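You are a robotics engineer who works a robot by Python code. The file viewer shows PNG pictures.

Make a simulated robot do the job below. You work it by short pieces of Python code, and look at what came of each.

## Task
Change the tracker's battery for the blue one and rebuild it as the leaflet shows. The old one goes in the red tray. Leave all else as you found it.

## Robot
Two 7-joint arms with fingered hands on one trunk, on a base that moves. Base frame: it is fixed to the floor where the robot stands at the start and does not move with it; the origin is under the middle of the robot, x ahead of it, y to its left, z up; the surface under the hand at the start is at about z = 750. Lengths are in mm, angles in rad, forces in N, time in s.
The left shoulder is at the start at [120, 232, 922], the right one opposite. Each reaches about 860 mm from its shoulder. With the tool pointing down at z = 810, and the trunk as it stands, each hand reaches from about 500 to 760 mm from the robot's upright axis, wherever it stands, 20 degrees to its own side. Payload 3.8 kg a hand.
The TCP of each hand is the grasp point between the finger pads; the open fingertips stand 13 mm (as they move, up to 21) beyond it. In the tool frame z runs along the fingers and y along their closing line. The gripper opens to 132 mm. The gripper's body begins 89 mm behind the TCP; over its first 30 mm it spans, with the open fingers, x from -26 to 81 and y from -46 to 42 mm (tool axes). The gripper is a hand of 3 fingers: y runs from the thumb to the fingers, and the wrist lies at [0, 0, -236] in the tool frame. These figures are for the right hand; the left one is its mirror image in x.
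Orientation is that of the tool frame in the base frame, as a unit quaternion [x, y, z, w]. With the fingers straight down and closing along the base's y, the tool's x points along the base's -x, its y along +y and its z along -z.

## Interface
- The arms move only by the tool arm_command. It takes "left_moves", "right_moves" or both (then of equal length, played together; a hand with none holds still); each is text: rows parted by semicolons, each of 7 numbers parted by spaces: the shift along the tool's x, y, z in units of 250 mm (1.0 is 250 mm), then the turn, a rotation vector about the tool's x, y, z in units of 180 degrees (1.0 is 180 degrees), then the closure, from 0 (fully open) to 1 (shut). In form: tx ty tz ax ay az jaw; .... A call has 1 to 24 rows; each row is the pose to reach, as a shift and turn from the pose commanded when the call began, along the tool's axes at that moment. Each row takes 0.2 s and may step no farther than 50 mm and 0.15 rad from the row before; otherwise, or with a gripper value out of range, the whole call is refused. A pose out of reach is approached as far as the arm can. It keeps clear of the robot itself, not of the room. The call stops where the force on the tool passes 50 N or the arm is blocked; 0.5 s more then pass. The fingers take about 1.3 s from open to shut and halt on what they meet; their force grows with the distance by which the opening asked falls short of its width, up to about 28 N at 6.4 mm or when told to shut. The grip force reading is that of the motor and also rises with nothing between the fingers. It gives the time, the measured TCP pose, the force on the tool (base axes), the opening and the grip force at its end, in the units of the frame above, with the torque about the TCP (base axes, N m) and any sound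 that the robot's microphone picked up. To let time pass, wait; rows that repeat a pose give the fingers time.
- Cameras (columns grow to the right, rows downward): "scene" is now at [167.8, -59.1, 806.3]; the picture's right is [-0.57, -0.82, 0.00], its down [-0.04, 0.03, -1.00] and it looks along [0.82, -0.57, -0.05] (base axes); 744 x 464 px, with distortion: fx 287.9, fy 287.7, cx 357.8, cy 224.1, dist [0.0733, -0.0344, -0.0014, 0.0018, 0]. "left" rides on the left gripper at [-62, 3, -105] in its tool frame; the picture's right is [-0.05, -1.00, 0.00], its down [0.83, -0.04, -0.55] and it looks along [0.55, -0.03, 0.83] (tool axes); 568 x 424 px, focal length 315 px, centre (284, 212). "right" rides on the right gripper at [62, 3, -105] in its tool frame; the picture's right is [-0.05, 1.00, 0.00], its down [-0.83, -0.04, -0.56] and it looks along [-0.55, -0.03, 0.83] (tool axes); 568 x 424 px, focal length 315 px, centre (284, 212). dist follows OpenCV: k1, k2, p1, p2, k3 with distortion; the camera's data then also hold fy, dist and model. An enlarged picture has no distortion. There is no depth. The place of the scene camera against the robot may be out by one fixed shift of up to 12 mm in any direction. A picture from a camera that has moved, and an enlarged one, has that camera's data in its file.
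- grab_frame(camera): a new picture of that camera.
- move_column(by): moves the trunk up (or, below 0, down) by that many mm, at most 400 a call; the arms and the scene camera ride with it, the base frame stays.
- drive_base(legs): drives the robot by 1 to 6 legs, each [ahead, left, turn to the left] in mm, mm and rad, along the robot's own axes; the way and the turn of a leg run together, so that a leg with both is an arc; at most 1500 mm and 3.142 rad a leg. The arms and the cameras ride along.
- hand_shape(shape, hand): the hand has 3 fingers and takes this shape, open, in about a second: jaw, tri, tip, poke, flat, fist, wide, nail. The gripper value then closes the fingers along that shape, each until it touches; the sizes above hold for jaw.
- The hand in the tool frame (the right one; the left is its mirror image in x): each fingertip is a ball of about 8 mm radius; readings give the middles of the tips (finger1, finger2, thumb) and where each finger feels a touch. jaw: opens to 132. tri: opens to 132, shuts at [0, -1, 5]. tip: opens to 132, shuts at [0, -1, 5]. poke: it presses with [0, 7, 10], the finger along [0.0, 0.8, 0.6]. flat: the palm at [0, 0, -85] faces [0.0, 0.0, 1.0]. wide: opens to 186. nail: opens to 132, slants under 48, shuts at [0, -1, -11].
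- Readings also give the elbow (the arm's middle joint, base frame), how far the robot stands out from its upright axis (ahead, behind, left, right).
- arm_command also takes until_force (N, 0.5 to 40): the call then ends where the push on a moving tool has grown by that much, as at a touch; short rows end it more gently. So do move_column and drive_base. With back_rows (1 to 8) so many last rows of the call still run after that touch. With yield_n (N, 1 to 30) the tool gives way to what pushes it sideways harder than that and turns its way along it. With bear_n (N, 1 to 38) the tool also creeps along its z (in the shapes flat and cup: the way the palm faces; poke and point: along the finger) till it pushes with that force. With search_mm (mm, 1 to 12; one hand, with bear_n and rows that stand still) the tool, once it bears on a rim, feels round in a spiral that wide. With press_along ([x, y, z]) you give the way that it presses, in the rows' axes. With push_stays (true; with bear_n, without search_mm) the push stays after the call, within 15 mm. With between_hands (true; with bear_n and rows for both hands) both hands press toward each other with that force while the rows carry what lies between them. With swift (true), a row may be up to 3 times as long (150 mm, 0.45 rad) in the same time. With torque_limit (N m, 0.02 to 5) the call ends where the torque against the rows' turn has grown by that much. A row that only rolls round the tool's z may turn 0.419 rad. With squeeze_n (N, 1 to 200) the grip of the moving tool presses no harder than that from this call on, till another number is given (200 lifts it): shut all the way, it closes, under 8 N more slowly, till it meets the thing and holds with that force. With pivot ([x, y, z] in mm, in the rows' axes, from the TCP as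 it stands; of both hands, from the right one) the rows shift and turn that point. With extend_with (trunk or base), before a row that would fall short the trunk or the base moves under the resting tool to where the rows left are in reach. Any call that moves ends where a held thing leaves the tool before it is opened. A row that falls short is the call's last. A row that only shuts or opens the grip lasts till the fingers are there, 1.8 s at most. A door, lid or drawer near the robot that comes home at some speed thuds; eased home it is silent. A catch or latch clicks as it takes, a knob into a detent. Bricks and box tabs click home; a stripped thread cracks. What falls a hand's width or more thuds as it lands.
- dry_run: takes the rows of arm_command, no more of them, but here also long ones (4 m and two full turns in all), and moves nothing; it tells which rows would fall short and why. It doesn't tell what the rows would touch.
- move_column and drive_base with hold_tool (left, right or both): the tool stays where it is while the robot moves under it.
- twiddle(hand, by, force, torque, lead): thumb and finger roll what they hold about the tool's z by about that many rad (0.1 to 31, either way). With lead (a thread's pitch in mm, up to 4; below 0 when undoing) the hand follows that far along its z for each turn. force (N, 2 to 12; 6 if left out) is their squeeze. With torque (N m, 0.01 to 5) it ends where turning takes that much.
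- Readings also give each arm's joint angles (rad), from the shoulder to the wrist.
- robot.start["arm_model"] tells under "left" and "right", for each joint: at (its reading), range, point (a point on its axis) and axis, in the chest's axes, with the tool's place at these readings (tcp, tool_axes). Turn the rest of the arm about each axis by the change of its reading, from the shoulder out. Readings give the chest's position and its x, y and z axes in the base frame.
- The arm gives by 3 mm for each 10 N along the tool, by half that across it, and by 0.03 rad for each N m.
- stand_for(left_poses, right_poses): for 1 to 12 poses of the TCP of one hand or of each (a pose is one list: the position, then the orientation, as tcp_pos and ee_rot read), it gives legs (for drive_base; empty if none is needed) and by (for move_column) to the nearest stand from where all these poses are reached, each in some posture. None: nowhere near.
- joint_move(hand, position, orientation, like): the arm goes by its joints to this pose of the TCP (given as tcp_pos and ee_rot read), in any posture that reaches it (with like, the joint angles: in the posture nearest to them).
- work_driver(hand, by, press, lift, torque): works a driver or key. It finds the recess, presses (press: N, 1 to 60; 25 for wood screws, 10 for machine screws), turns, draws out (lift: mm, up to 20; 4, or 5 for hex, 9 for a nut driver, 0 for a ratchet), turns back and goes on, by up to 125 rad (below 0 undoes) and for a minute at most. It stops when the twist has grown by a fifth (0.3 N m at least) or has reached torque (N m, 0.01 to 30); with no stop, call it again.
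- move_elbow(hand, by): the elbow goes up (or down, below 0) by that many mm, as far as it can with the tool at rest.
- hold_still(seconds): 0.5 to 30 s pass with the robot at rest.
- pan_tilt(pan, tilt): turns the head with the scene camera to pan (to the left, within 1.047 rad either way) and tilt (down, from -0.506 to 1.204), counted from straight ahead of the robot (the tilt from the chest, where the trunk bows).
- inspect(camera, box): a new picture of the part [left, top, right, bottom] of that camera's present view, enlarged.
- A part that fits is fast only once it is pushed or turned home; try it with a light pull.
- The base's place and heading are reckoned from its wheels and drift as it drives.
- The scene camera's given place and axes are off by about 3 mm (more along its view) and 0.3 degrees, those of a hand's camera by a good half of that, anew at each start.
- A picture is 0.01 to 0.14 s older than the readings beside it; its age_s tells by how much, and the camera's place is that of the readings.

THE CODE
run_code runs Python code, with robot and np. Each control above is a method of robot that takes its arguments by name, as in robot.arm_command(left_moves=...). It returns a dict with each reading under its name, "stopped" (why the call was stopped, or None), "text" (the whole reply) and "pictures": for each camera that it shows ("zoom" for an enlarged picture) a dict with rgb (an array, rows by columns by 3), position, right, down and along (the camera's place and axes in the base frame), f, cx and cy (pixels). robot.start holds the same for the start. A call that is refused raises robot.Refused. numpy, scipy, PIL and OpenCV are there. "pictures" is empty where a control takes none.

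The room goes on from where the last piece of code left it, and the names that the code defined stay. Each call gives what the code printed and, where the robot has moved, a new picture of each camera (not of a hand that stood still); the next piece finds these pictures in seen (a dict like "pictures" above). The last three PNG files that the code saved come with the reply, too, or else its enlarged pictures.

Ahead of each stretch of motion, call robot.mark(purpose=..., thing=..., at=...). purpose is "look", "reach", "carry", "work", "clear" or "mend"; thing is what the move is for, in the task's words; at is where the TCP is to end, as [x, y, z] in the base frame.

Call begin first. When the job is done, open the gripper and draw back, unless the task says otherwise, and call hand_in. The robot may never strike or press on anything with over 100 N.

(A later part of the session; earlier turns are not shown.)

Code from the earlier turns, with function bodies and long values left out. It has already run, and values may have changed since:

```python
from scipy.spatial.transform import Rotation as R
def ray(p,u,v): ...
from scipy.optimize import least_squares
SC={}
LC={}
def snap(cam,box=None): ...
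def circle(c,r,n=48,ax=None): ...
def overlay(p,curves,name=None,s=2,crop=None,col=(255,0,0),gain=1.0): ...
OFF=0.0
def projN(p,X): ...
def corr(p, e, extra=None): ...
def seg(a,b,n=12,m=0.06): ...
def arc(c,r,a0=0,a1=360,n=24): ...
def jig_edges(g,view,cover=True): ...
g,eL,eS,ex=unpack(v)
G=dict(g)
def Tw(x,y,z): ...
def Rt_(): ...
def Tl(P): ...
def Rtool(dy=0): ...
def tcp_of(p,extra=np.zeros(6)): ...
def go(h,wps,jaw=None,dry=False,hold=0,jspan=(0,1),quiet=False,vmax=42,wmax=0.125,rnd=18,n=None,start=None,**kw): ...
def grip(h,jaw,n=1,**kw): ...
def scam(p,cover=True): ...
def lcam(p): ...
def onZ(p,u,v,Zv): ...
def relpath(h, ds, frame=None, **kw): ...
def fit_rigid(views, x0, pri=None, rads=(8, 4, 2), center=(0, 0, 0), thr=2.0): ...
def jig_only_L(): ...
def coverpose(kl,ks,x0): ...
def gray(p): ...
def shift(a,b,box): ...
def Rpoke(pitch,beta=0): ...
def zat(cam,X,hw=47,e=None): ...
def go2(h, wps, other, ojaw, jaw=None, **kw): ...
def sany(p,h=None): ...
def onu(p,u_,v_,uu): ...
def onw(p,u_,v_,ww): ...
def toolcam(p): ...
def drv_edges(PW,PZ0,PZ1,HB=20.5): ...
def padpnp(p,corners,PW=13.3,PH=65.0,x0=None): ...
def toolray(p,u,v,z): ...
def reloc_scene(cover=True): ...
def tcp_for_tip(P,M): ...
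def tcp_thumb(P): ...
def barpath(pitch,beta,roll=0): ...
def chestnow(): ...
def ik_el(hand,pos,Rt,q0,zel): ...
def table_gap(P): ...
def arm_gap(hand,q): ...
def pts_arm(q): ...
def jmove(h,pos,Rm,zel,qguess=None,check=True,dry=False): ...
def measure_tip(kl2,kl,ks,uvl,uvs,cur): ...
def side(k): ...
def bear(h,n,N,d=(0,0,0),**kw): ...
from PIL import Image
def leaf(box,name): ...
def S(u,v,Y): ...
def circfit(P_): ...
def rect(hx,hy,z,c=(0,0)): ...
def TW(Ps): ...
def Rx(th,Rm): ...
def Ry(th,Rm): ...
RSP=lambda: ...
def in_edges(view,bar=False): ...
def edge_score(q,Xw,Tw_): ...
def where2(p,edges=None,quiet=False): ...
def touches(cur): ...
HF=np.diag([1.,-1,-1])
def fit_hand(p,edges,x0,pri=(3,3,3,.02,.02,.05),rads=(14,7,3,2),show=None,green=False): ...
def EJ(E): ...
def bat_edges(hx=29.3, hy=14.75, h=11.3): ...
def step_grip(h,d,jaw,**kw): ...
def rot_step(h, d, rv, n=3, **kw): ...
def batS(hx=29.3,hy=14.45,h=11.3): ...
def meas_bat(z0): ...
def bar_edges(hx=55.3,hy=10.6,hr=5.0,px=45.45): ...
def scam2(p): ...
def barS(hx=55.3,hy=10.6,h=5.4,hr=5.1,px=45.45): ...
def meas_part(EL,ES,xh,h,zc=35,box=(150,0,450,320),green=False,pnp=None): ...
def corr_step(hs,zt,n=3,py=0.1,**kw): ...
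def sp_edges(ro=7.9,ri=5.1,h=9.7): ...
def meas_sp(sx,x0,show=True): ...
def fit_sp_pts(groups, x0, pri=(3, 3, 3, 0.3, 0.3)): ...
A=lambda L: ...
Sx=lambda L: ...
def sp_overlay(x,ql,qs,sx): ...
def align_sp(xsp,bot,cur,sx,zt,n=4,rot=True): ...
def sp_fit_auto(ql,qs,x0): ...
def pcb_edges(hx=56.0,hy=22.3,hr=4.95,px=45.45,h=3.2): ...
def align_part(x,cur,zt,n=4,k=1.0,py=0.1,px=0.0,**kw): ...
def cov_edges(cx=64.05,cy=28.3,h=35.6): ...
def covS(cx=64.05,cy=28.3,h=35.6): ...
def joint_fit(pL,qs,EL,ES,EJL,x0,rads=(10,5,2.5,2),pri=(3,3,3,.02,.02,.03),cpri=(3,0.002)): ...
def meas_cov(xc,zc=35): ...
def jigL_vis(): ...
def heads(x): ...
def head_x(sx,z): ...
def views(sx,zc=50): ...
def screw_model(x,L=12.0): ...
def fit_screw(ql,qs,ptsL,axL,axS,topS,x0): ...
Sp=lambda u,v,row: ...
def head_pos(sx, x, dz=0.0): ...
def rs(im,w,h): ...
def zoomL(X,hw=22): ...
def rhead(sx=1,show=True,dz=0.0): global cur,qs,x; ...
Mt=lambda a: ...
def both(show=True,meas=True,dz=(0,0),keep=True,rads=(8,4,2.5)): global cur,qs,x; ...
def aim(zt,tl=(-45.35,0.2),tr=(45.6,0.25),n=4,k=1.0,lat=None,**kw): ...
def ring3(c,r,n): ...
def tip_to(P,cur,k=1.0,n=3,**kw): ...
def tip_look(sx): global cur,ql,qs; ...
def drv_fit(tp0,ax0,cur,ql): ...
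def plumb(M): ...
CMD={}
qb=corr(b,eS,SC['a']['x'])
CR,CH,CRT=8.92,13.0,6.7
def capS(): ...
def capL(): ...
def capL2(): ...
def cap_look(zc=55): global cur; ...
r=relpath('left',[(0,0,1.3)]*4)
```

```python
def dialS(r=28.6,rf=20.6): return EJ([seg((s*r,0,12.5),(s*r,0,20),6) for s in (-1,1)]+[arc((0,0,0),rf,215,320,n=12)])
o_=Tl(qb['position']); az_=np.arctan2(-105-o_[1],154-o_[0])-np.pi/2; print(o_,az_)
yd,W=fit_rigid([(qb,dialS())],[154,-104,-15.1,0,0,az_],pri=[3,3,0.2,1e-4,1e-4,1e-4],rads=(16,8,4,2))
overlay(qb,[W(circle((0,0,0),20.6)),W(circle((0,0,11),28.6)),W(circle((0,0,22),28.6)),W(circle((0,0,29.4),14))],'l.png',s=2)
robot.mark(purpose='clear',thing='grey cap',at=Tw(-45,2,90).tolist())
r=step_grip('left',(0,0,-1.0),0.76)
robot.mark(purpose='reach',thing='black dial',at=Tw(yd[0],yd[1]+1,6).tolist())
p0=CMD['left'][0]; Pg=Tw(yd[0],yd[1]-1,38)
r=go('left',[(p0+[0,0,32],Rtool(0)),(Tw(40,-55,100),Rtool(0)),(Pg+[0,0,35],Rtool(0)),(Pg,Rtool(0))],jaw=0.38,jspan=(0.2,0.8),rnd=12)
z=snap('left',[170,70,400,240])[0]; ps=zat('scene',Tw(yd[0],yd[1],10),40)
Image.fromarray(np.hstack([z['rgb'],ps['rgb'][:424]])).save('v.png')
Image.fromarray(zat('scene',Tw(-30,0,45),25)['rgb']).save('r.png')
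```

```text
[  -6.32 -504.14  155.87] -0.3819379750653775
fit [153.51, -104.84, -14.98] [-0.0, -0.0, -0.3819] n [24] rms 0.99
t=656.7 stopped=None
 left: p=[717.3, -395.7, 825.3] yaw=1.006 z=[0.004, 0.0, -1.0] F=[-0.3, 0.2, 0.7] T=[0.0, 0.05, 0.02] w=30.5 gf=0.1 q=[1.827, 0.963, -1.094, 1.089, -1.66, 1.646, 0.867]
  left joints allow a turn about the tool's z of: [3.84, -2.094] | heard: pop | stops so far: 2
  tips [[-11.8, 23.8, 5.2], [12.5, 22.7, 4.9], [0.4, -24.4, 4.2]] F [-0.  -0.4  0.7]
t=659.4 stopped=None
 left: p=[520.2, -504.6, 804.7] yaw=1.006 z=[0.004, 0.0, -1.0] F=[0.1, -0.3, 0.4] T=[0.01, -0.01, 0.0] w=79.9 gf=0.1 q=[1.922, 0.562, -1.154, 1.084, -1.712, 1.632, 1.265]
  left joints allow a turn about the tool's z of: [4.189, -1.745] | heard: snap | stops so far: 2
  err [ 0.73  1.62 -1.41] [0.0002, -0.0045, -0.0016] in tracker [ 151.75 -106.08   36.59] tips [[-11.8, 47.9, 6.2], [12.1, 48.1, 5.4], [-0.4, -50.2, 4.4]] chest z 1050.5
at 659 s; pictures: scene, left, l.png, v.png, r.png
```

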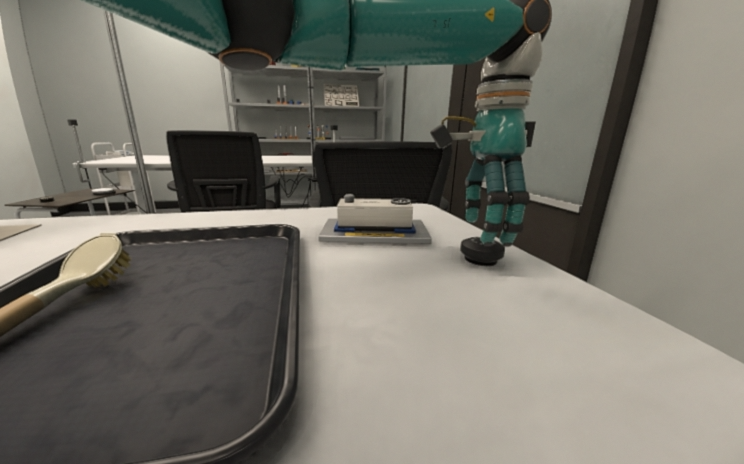

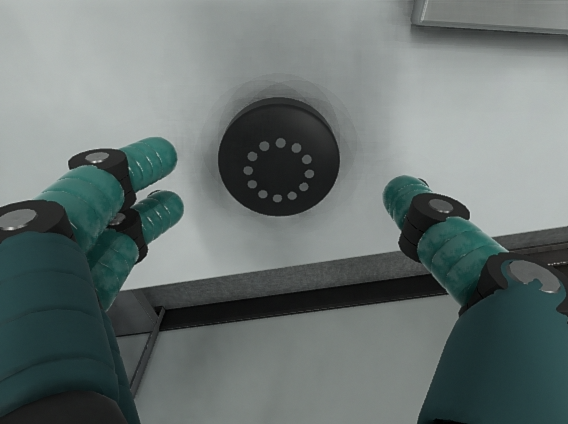

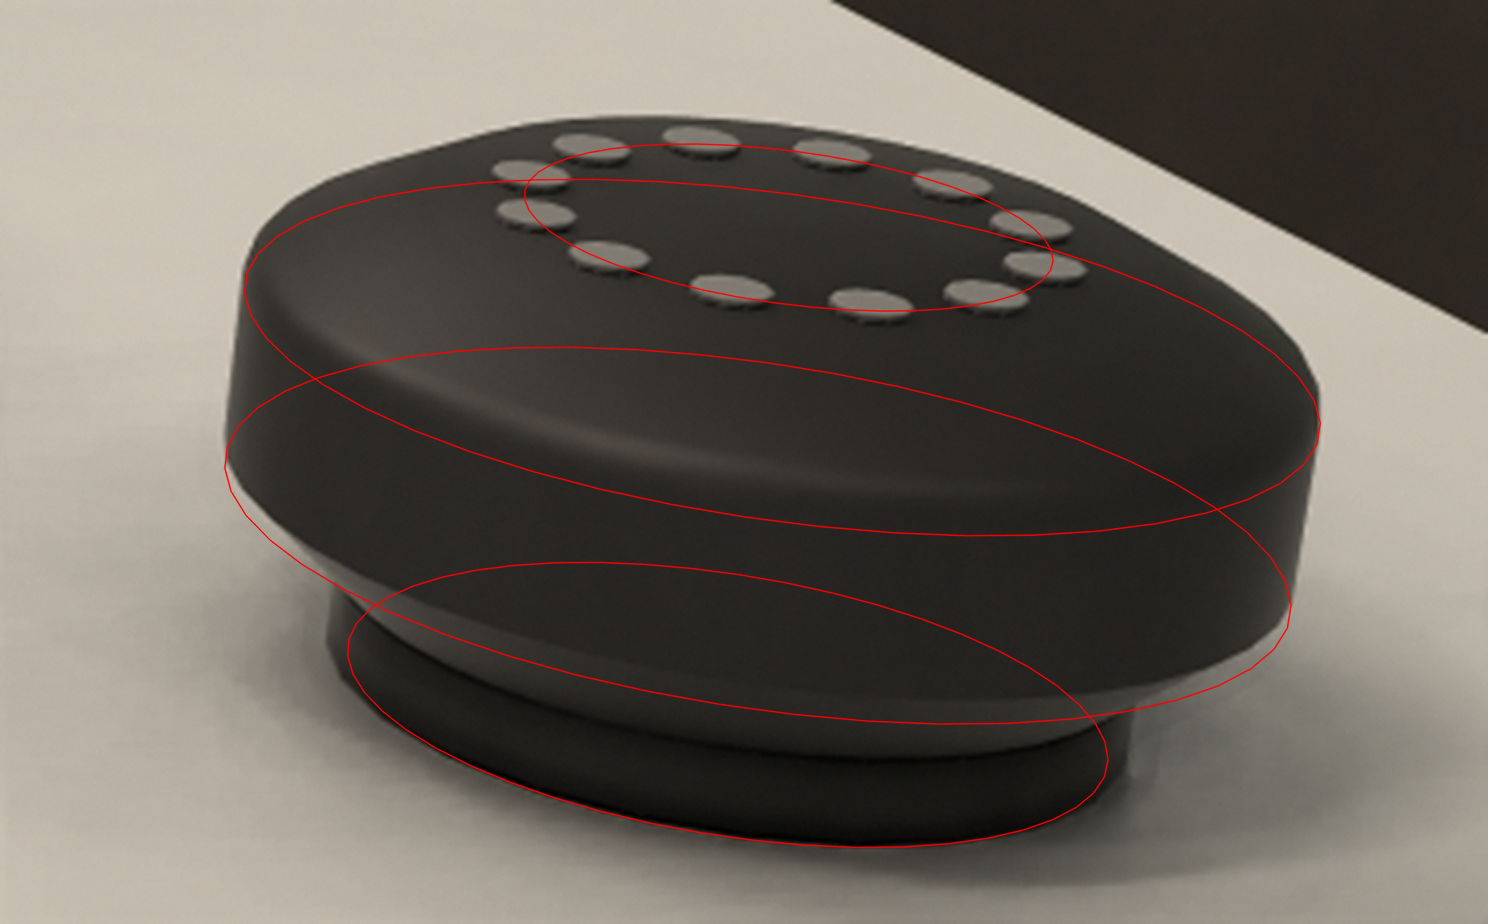

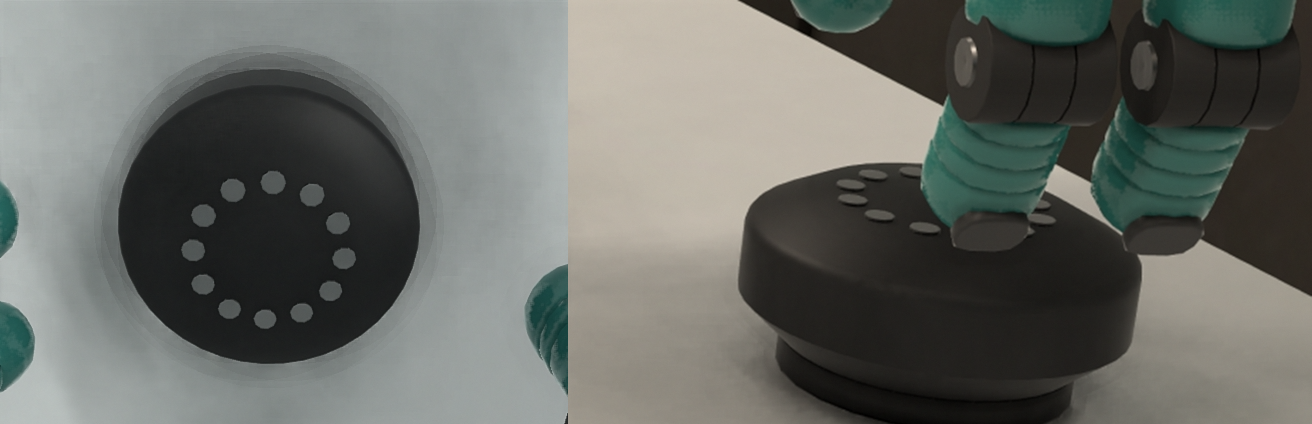

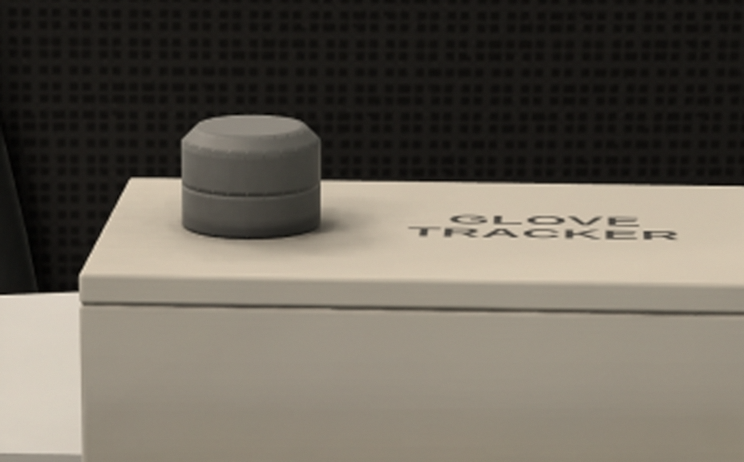

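```python
import os,glob
fs=sorted(glob.glob('*.png'),key=os.path.getmtime); print(len(fs),fs[:60])
SC['a']=zat('scene',Tw(0,0,35),58); scam(SC['a']); qc=corr(zat('scene',Tw(-45.3,0,52),12),eS,SC['a']['x'])
ycap,W=fit_rigid([(qc,capS())],[-45.2,0.4,45.7,0,0,0],pri=[1,0.01,1,0.02,0.02,1e-4],rads=(8,4,2))
overlay(qc,[W(circle((0,0,0),CR)),W(circle((0,0,CH),CRT))],'l.png',s=2)
print({k:(type(v).__name__) for k,v in SC.items()})
```

```text
9 ['map.png', 'l7.png', 'a.png', 'ov3.png', 'ov2.png', 'ov.png', 'l.png', 'v.png', 'r.png']
scene fit [ 0.05  0.43 -0.35] 158 0.82
fit [-45.44, 0.4, 45.5] [-0.0093, 0.0018, -0.0] n [32] rms 0.43
{'t0': 'dict', 'b': 'dict', 'c': 'dict', 'd': 'dict', 'e': 'dict', 'f': 'dict', 'g': 'dict', 'h': 'dict', 'h2': 'dict', 'k': 'dict', 'l': 'dict', 'm': 'dict', 'n': 'dict', 'o': 'dict', 'p': 'dict', 'q': 'dict', 'r': 'dict', 's': 'dict', 'u': 'dict', 'v': 'dict', 'v1': 'dict', 'v2': 'dict', 'w1': 'dict', 'x1': 'dict', 'y': 'dict', 'z': 'dict', 'A': 'dict', 'B': 'dict', 'C': 'dict', 'D': 'dict', 'E': 'dict', 'F': 'dict', 'G': 'dict', 'H': 'dict', 'I': 'dict', 'J': 'dict', 'K': 'dict', 'L': 'dict', 'M': 'dict', 'N': 'dict', 'O': 'dict', 'P': 'dict', 'Q': 'dict', 'R0': 'dict', 'R': 'dict', 'S': 'dict', 'T': 'dict', 'U': 'dict', 'V': 'dict', 'W': 'dict', 'X': 'dict', 'Y': 'dict', 'Z': 'dict', 'a': 'dict', 'e2': 'dict', 'e3': 'dict', 'spL': 'dict', 'bar': 'dict', 'pk': 'dict', 'posts': 'dict'}
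at 659 s; pictures: l.png
```

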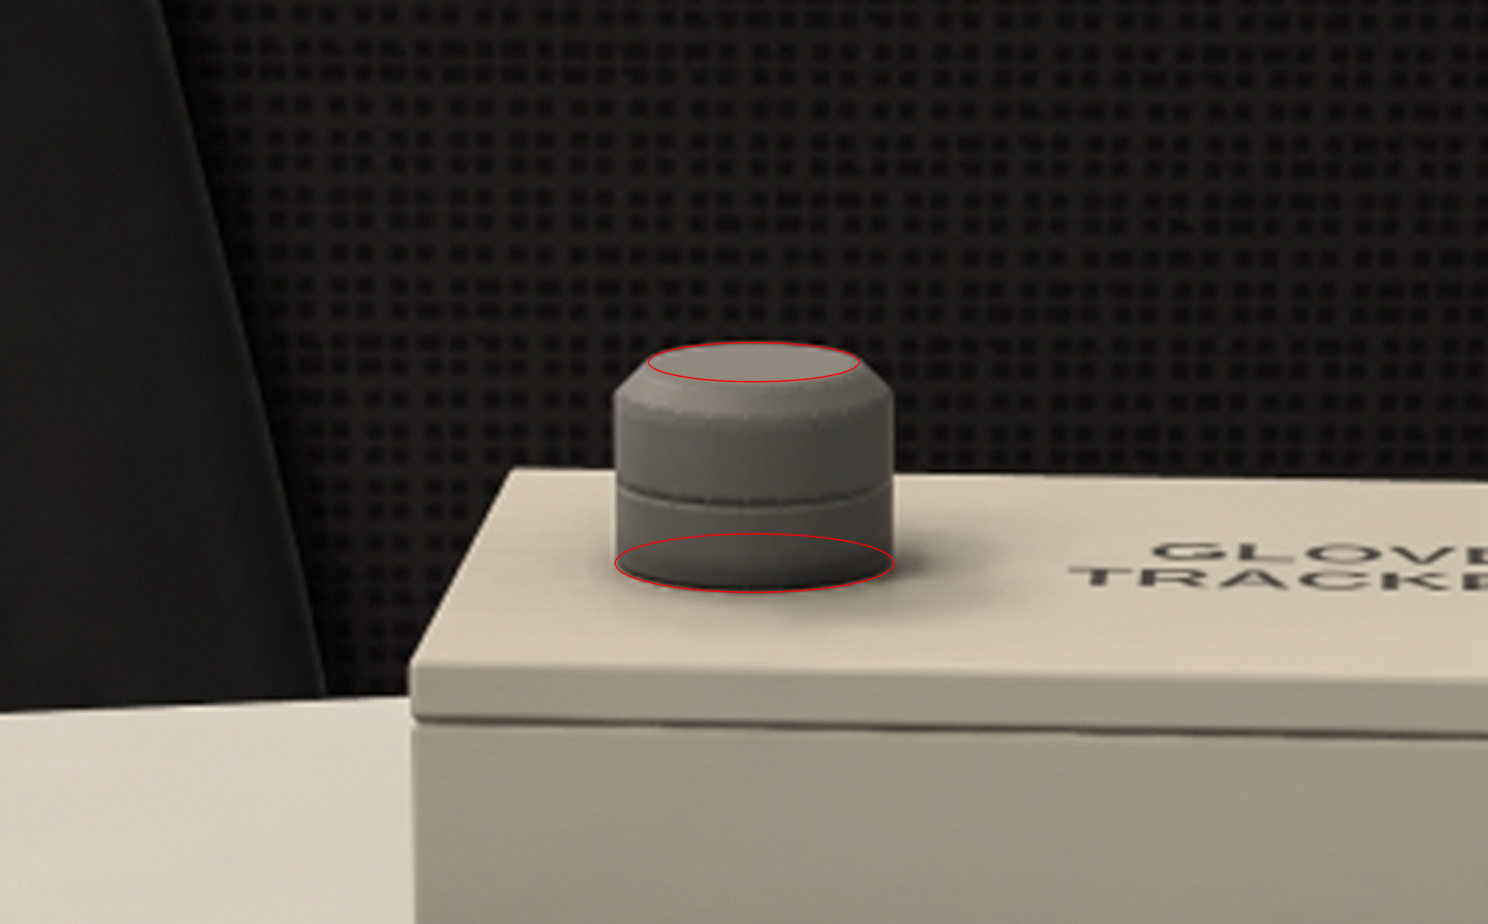

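```python
def dots(p):
    g=p['rgb'].astype(float).mean(2); from scipy import ndimage as ni
    dark=g<62; fill=ni.binary_fill_holes(dark); lab,n=ni.label(fill&~dark); out=[]
    for i in range(1,n+1):
        m=lab==i
        if 150<m.sum()<2500: yy,xx=np.nonzero(m); out.append((xx.mean()+OFF*0,yy.mean()))
    return np.array(out)
print(OFF)
D=dots(z); ql=corr(z,eL); P_=np.array([onZ(ql,u,v,14.4) for u,v in D]); c=P_.mean(0); rr=np.linalg.norm(P_-c,axis=1); print(len(D),c.round(2),rr.mean().round(2),rr.std().round(2))
cur=tcp_of(z); print(Tl(cur[0]))
d=np.array([c[0],c[1]+0.8,6.0])-Tl(cur[0]); print(d)
r=go('left',[(CMD['left'][0]+Rt_()@np.r_[d[:2],-10],Rtool(0)),(CMD['left'][0]+Rt_()@d,Rtool(0))],jaw=0.46,n=5,rnd=4)
z=snap('left',[170,90,400,260])[0]; ps=zat('scene',Tw(yd[0],yd[1],5),40)
Image.fromarray(np.hstack([z['rgb'],ps['rgb'][:424]])).save('v.png')
D=dots(z); ql=corr(z,eL); P_=np.array([onZ(ql,u,v,14.4) for u,v in D]); c=P_.mean(0); print(len(D),(c-Tl(tcp_of(z)[0])).round(2),np.linalg.norm(P_-c,axis=1).mean().round(2))
```

```text
0.0
13 [ 150.79 -106.24   14.4 ] 14.53 3.22
[ 151.25 -105.87   36.98]
[ -0.46   0.43 -30.98]
t=660.8 stopped=None
 left: p=[521.2, -505.5, 772.6] yaw=1.006 z=[0.004, 0.002, -1.0] F=[1.3, -0.2, 0.1] T=[0.02, -0.01, -0.04] w=69.6 gf=0.1 q=[1.88, 0.545, -1.173, 1.065, -1.737, 1.583, 1.253]
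  left joints allow a turn about the tool's z of: [4.189, -1.745] | stops so far: 2
  err [ 1.13  0.56 -2.53] [0.0019, -0.0035, -0.0016] in tracker [ 151.97 -104.75    4.49] tips [[-12.0, 43.6, 4.9], [12.2, 43.9, 5.8], [-0.3, -44.0, 4.0]] chest z 1050.5
13 [-0.65 -1.48  9.08] 14.45
at 661 s; pictures: scene, left, v.png
```

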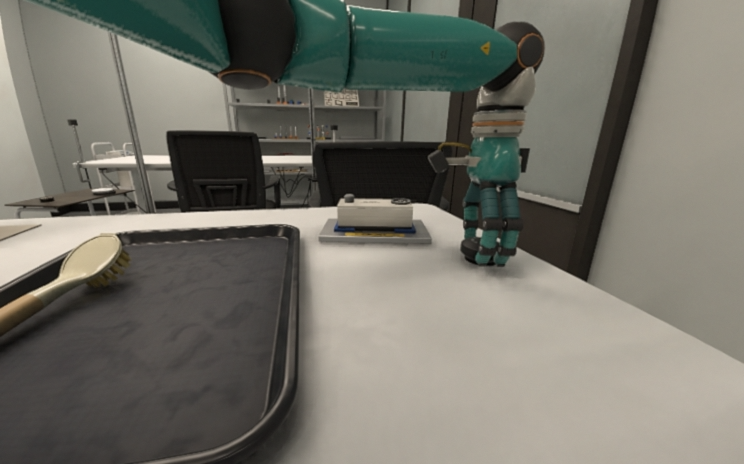

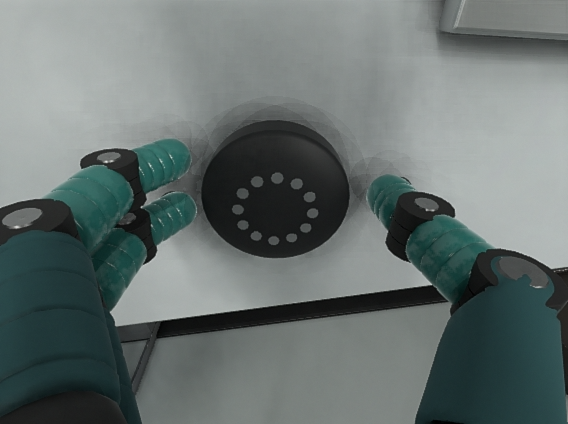

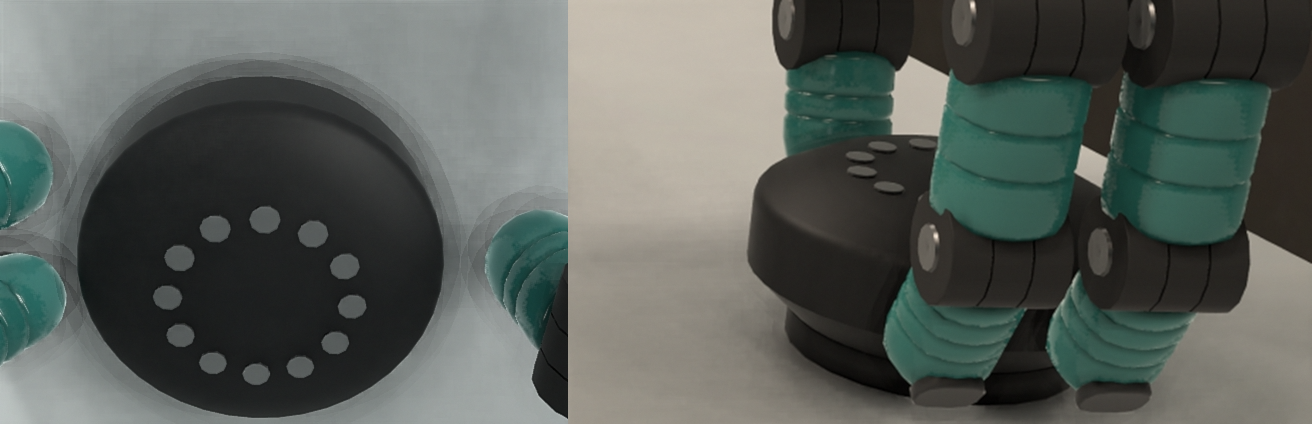

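```python
def dots(p):
    g=p['rgb'].astype(float).mean(2); from scipy import ndimage as ni
    dark=g<66; fill=ni.binary_fill_holes(dark); lab,n=ni.label(fill&~dark); out=[]
    for i in range(1,n+1):
        m=lab==i
        if 100<m.sum()<2500 and g[m].mean()>78:
            yy,xx=np.nonzero(m); out.append((xx.mean(),yy.mean()))
    return np.array(out)
def dial_hand(p,rd=13.75):
    # pose of the dots' ring in the hand frame
    D=dots(p); q=toolcam(p); q.pop('_f',None)
    P0=np.array([ (lambda o,d:(o+d*(-9-o[2])/d[2])@HF)(*ray(q,u,v)) for u,v in D]); c=P0.mean(0); an=np.arctan2(*(P0-c)[:,1::-1].T); ph=np.angle(np.exp(12j*an).sum())/12; k=np.round((an-ph)/(np.pi/6))
    def rs_(x):
        X=np.stack([rd*np.cos(k*np.pi/6+x[5]),rd*np.sin(k*np.pi/6+x[5]),0*k],1)@R.from_rotvec([x[3],x[4],0]).as_matrix().T+x[:3]
        return (projN(q,X@HF)-D).ravel()
    f=least_squares(rs_,np.r_[c,0,0,ph],x_scale=[1,1,1,.01,.01,.01]); print(len(D),'dots in hand',f.x[:3].round(2),f.x[3:].round(4),'rms',np.sqrt(np.mean(f.fun**2)).round(2)); return f.x
D=dots(z); P_=np.array([onZ(ql,u,v,14.4) for u,v in D]); c=P_.mean(0); print(len(D),(c-Tl(tcp_of(z)[0])).round(2),np.linalg.norm(P_-c,axis=1).mean().round(2))
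xd=dial_hand(z)
```

```text
12 [ 1.26 -2.29  9.08] 13.5
12 dots in hand [ 2.52 -2.28  7.16] [-0.   -0.01 -0.01] rms 0.05
at 661 s; pictures: none, as the robot has not moved
```

```python
r=step_grip('left',(1.7,-1.4,1.2),0.75,squeeze_n=14)
robot.mark(purpose='carry',thing='black dial',at=Tw(45,1,66).tolist())
p0=CMD['left'][0]; Pg=Tw(45,1,92)
r=go('left',[(p0+[0,0,45],Rtool(0)),(Tw(105,-60,92),Rtool(0)),(Pg,Rtool(0))],vmax=35)
z=snap('left',[170,90,400,260])[0]; xd=dial_hand(z)
LC['a']=snap('left',[130,0,470,340])[0]; cur=where2(LC['a'],edges=jig_edges(G,'L',True)); SC['a']=zat('scene',Tw(0,0,35),58); scam(SC['a'])
ps=zat('scene',Tw(45,0,70),32)
Image.fromarray(np.hstack([LC['a']['rgb'],ps['rgb'][:424]])).save('v.png')
```

```text
t=662.1 stopped=None
 left: p=[518.9, -505.7, 775.6] yaw=1.006 z=[0.004, 0.0, -1.0] F=[0.7, 0.2, 0.0] T=[-0.01, 0.03, 0.0] w=48.9 gf=14.5 q=[1.883, 0.541, -1.171, 1.068, -1.737, 1.587, 1.26]
  left_touch: [[-8.6, 28.3, 5.6], [8.6, 29.0, 6.1], [0.7, -26.9, 4.8]] | left joints allow a turn about the tool's z of: [4.189, -1.745] | stops so far: 2
  tips [[-12.0, 33.0, 5.4], [12.0, 33.0, 4.7], [0.0, -33.1, 3.6]] F [-0.5  0.5  0. ]
t=664.4 stopped=None
 left: p=[670.9, -469.1, 858.5] yaw=1.006 z=[0.004, 0.002, -1.0] F=[-0.3, -0.2, -0.6] T=[0.05, 0.01, 0.03] w=48.9 gf=14.0 q=[1.984, 0.719, -1.129, 0.812, -1.676, 1.691, 0.864]
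  left_touch: [[-9.5, 28.0, 6.4], [9.1, 28.4, 6.4], [1.1, -27.5, 5.0]] | left joints allow a turn about the tool's z of: [3.84, -2.094] | stops so far: 2
  err [ 3.17  2.41 -1.61] [0.0019, -0.0035, -0.0016] in tracker [41.27  2.39 90.39] tips [[-11.5, 31.3, 4.8], [12.0, 33.0, 4.7], [0.0, -33.1, 3.6]] chest z 1050.5
12 dots in hand [ 0.59 -1.33  5.2 ] [ 0.01 -0.   -0.02] rms 0.05
PnP tcp [41.24  0.69 92.93] rot [0.0002, 0.0012, 0.0005] | cam-read [41.13  1.42 90.32] | read [41.27  2.39 90.39] | n 62 score 53 rms 0.6
scene fit [ 0.05  0.4  -0.46] 158 0.78
at 664 s; pictures: scene, left, v.png
```

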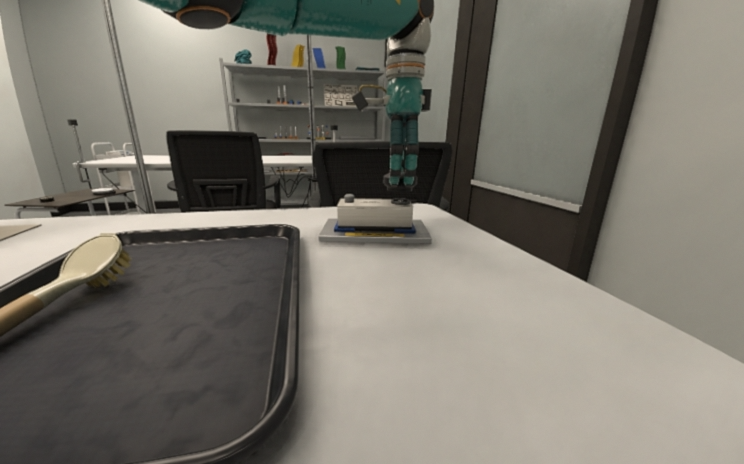

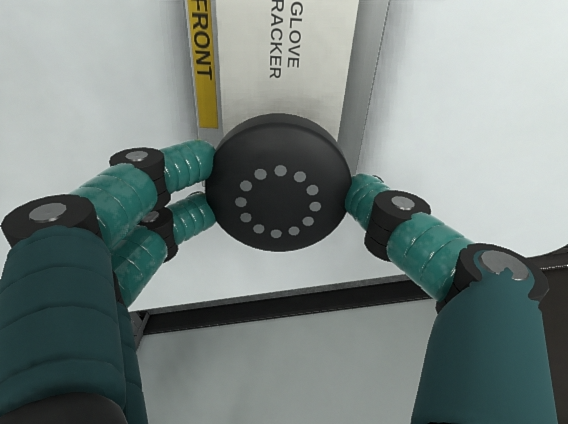

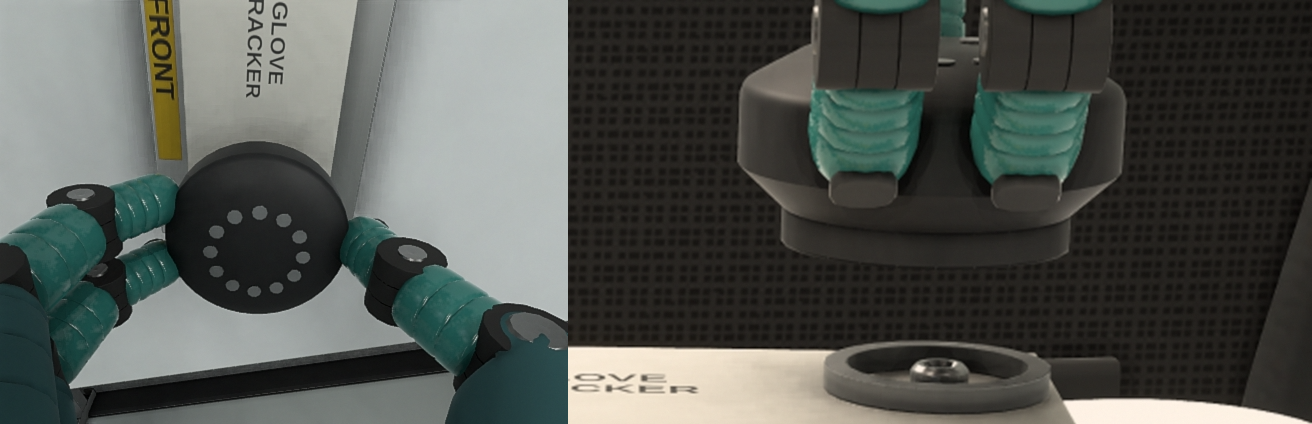

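```python
RF=21.7
def dial_look(zc,zb=None):
    global cur,xd
    z=snap('left',[170,90,400,260])[0]; xd=dial_hand(z)
    LC['a']=snap('left',[130,0,470,340])[0]; cur=where2(LC['a'],edges=jig_edges(G,'L',True)); SC['a']=zat('scene',Tw(0,0,35),58); scam(SC['a'])
    ql=lcam(LC['a']); qs=corr(zat('scene',Tw(45,0,zc),26),eS,SC['a']['x'])
    yc_,Wc=fit_rigid([(ql,EJ([seg((-35,s*28.3,0),(12,s*28.3,0),14) for s in (-1,1)]))],[0,0,45.6,0,0,0],pri=[0.01,2,0.01,1e-4,1e-4,0.01],rads=(6,3,2))
    ringY=yc_[1]+45.4*yc_[5]
    Mh=Rt_().T@cur[1]@HF; Rd=Mh@R.from_rotvec([xd[3],xd[4],0]).as_matrix(); bot=Tl(cur[0])+Mh@xd[:3]+Rd@[0,0,-27.6]
    ES=EJ([seg((s*RF,0,0.7),(s*RF,0,3.5),4) for s in (-1,1)]+[arc((0,0,0),RF,200,340,n=16)]+[seg((s*28.7,0,13),(s*28.7,0,21),6) for s in (-1,1)])
    yb,W=fit_rigid([(qs,ES)],[*bot,0,0,-0.1],pri=[3,0.001,3,1e-4,0.02,1e-4],rads=(14,7,3,2))
    ER=EJ([seg((s*17.1,0,0.7),(s*17.1,0,3.3),4) for s in (-1,1)]+[arc((0,0,0),17.1,200,340,n=16)])
    yr,Wr=fit_rigid([(qs,ER)],[45.3,ringY,45.6,0,0,-0.1],pri=[3,0.001,0.5,1e-4,1e-4,1e-4],rads=(8,4,2))
    overlay(qs,[W(circle((0,0,0),RF)),W(circle((0,0,12.3),28.7)),Wr(circle((0,0,0),17.1))],'l.png',s=2)
    print('dial foot',yb[:3].round(2),'(hand cam',bot.round(2),') tilt',R.from_matrix(Rd).as_rotvec().round(3),'ring',yr[:3].round(2)); return yb[:3],yr[:3]
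yb,yr=dial_look(65); RING=yr.copy()
```

```text
11 dots in hand [ 0.6  -1.33  5.2 ] [ 0.01 -0.01 -0.02] rms 0.05
PnP tcp [41.23  0.69 92.93] rot [0.0002, 0.0012, 0.0005] | cam-read [41.13  1.42 90.32] | read [41.27  2.39 90.39] | n 62 score 53 rms 0.61
scene fit [ 0.05  0.41 -0.46] 158 0.78
fit [-0.0, -0.07, 45.6] [0.0, 0.0, -0.002] n [19] rms 0.47
fit [42.54, -0.48, 68.7] [0.0, 0.0081, -0.1] n [32] rms 0.62
fit [45.43, -0.16, 45.5] [-0.0, 0.0, -0.1] n [24] rms 0.53
dial foot [42.54 -0.48 68.7 ] (hand cam [41.94 -0.48 70.53] ) tilt [ 0.01 -0.    0.  ] ring [45.43 -0.16 45.5 ]
at 664 s; pictures: l.png
```

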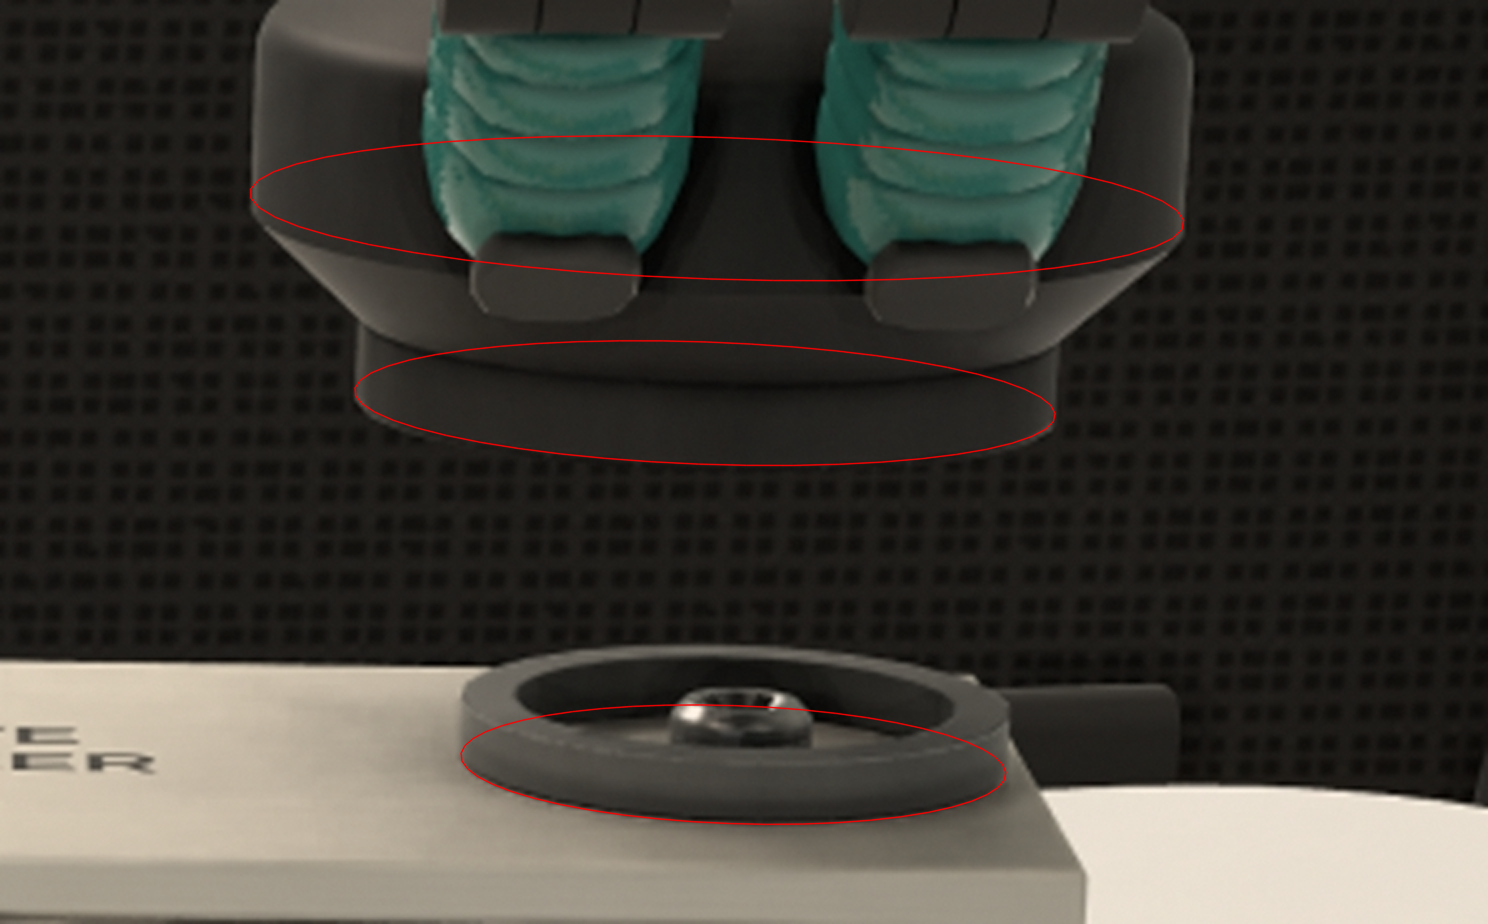

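```python
d=np.r_[RING[:2],52.0]-yb; print(d)
r=rot_step('left',d,[-0.006,-0.003,0],n=4)
yb,yr=dial_look(55)
```

```text
[  2.9    0.32 -16.7 ]
t=665.6 stopped=None
 left: p=[667.6, -473.4, 842.5] yaw=1.006 z=[-0.006, 0.006, -1.0] F=[-1.0, 0.2, -1.3] T=[0.01, 0.0, 0.02] w=48.9 gf=13.8 q=[1.97, 0.688, -1.136, 0.77, -1.681, 1.669, 0.848]
  left_touch: [[-9.2, 27.8, 5.7], [8.4, 28.2, 6.3], [0.5, -27.2, 5.7]] | left joints allow a turn about the tool's z of: [3.84, -2.094] | stops so far: 2
  in tracker [46.67  1.9  74.39] F [ 0.4 -1.  -1.3]
12 dots in hand [ 0.57 -1.33  5.22] [ 0.   -0.   -0.02] rms 0.03
PnP tcp [46.41  1.33 76.37] rot [-0.0086, 0.003, -0.0019] | cam-read [45.68  1.09 74.29] | read [46.67  1.9  74.39] | n 53 score 37 rms 0.78
scene fit [ 0.03  0.4  -0.44] 158 0.79
fit [-0.0, -0.03, 45.6] [0.0, 0.0, -0.0022] n [16] rms 0.56
fit [47.56, -0.06, 52.6] [-0.0, 0.0063, -0.1] n [34] rms 0.76
fit [45.5, -0.13, 45.54] [-0.0, 0.0, -0.1] n [22] rms 0.73
dial foot [47.56 -0.06 52.6 ] (hand cam [47.04 -0.06 54.  ] ) tilt [-0. -0. -0.] ring [45.5  -0.13 45.54]
at 666 s; pictures: scene, left, l.png
```

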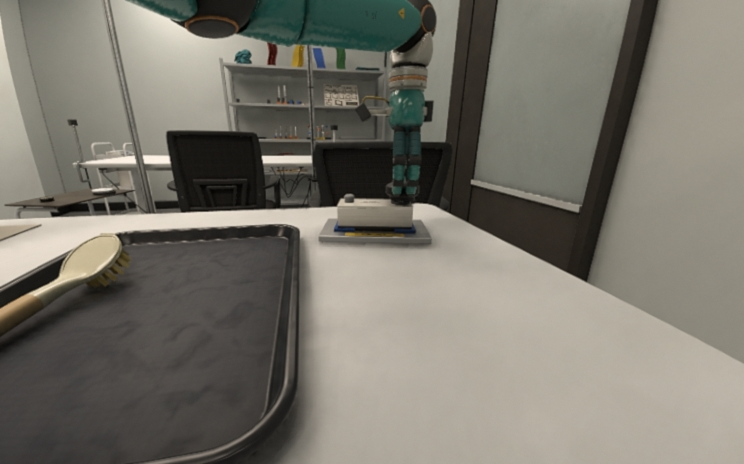

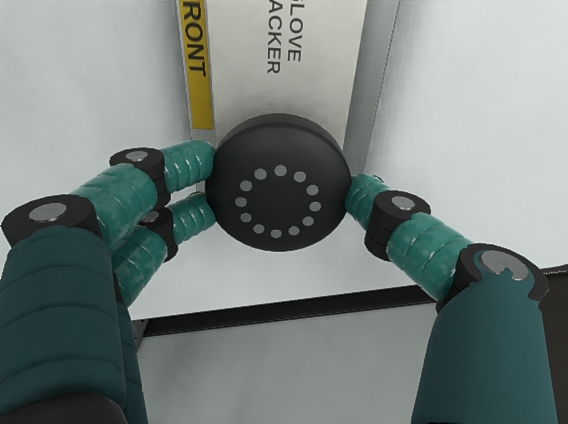

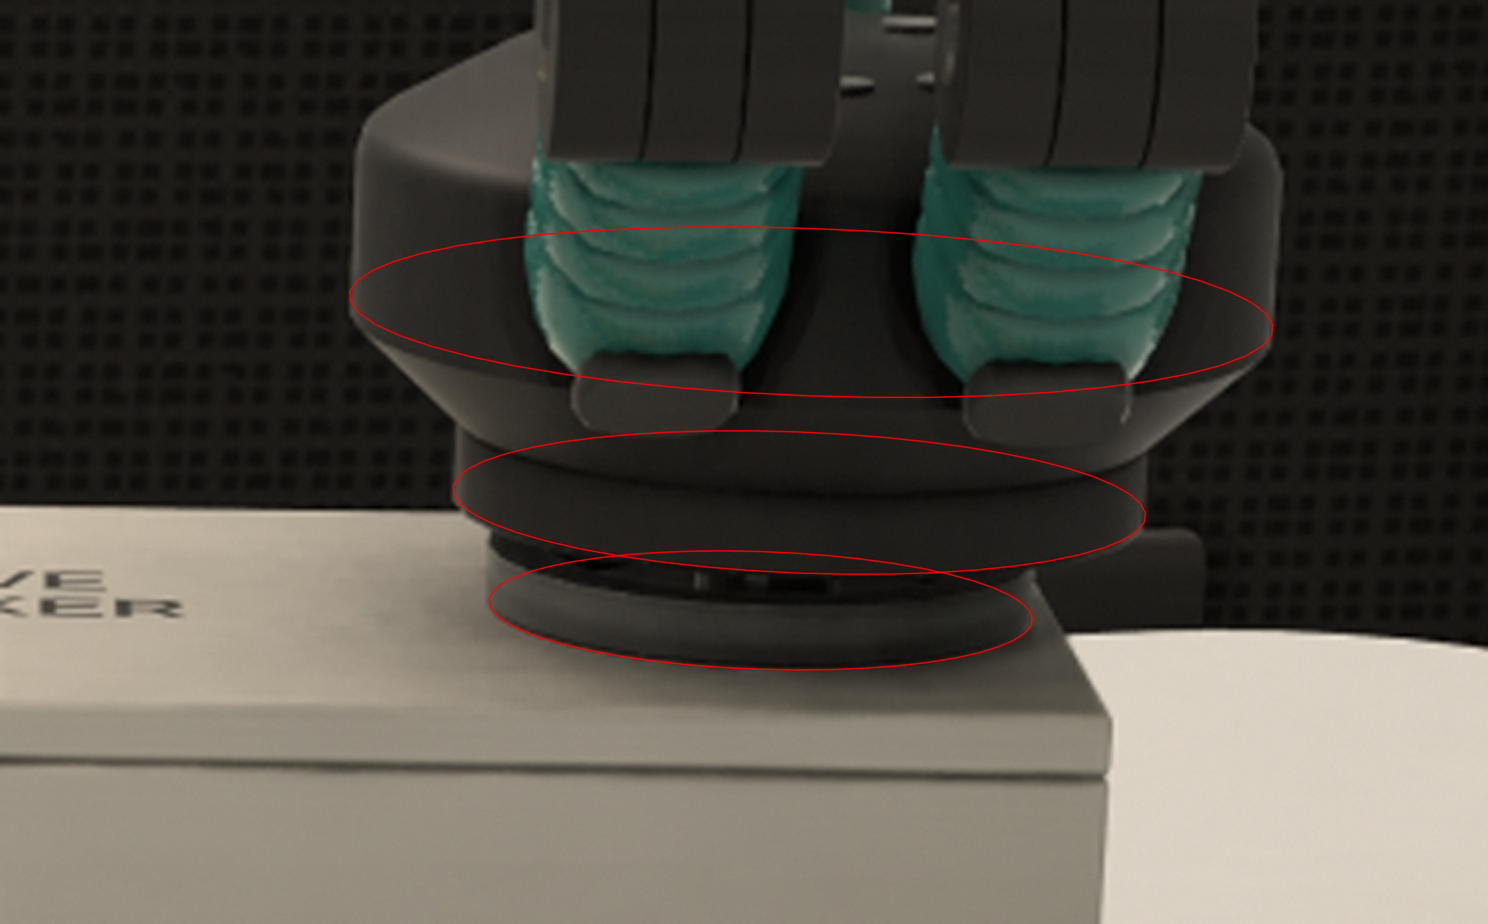

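```python
r=relpath('left',[(-1.6,-0.05,-0.4),(-2.1,-0.05,-1.3)])
yb,yr=dial_look(55)
```

```text
t=666.2 stopped=None
 left: p=[670.0, -471.2, 840.8] yaw=1.006 z=[-0.005, 0.004, -1.0] F=[0.1, -0.2, -1.0] T=[0.01, 0.04, -0.01] w=48.9 gf=13.8 q=[1.965, 0.696, -1.136, 0.784, -1.679, 1.667, 0.852]
  left_touch: [[-9.6, 28.3, 5.7], [8.8, 27.7, 6.0], [0.7, -27.0, 4.4]] | left joints allow a turn about the tool's z of: [3.84, -2.094] | stops so far: 2
  in tracker [43.53  2.75 72.69]
12 dots in hand [-15.86  -5.52  32.52] [-0.15  0.32  0.16] rms 18.56
PnP tcp [43.89  1.37 74.97] rot [-0.0089, 0.0035, -0.0] | cam-read [43.09  2.18 73.25] | read [43.53  2.75 72.69] | n 58 score 39 rms 0.86
scene fit [ 0.08  0.38 -0.42] 158 0.78
fit [-0.0, -0.07, 45.6] [0.0, 0.0, -0.0017] n [17] rms 0.69
fit [17.69, -8.26, 81.54] [0.0, 0.0044, -0.1] n [6] rms 0.76
fit [45.31, -0.14, 45.54] [-0.0, 0.0, -0.1] n [21] rms 0.7
dial foot [17.69 -8.26 81.54] (hand cam [19.39 -8.26 81.79] ) tilt [-0.16  0.32 -0.  ] ring [45.31 -0.14 45.54]
at 666 s; pictures: scene, l.png
```

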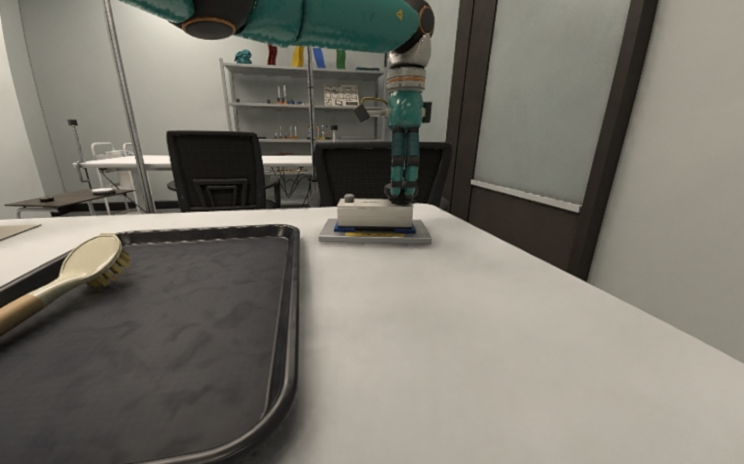

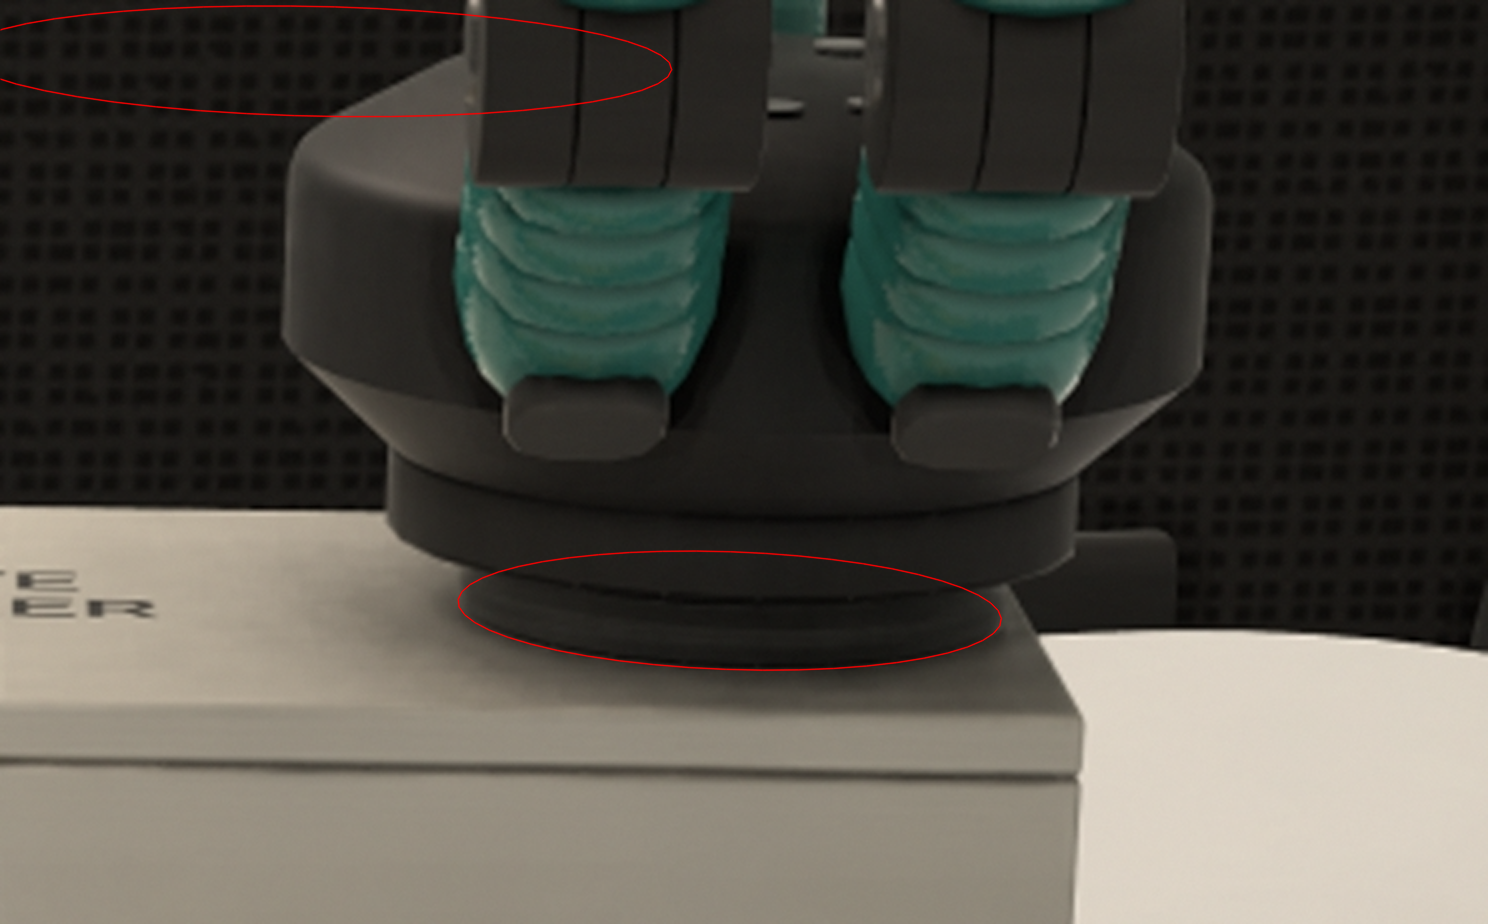

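```python
robot.mark(purpose='work',thing='black dial',at=Tw(44,2,67).tolist())
r=relpath('left',[(0.25,-0.1,-s) for s in (1.5,3,4.5,6,7.5,9,10.5,12)],until_force=12)
print(np.round(np.array(r['left_wrist_force'])@Rt_(),1))
SC['a']=zat('scene',Tw(0,0,35),58); scam(SC['a']); qs=corr(zat('scene',Tw(45,0,55),26),eS,SC['a']['x'])
ES=EJ([seg((s*RF,0,0.7),(s*RF,0,3.5),4) for s in (-1,1)]+[arc((0,0,0),RF,200,340,n=16)]+[seg((s*28.7,0,13),(s*28.7,0,21),6) for s in (-1,1)])
yb,W=fit_rigid([(qs,ES)],[45.4,-0.1,46,0,0,-0.1],pri=[3,0.001,3,1e-4,0.02,1e-4],rads=(14,7,3,2))
overlay(qs,[W(circle((0,0,0),RF))],'l.png',s=2)
```

```text
t=668.0 stopped=None
 left: p=[668.6, -472.3, 835.6] yaw=1.006 z=[-0.005, 0.002, -1.0] F=[0.0, 1.2, 10.4] T=[-0.02, 0.05, -0.03] w=48.9 gf=14.1 q=[1.953, 0.696, -1.136, 0.792, -1.682, 1.653, 0.857]
  left_touch: [[-8.6, 27.7, 5.7], [9.5, 27.9, 6.1], [1.2, -26.6, 3.3]] | left joints allow a turn about the tool's z of: [3.84, -2.094] | heard: snap | stops so far: 2
  in tracker [45.21  2.15 67.49]
[-1.  -0.6 10.4]
scene fit [-0.03  0.33 -0.05] 157 0.8
fit [45.33, -0.1, 45.78] [0.0, 0.0022, -0.1] n [36] rms 0.57
at 668 s; pictures: scene, left, l.png
```

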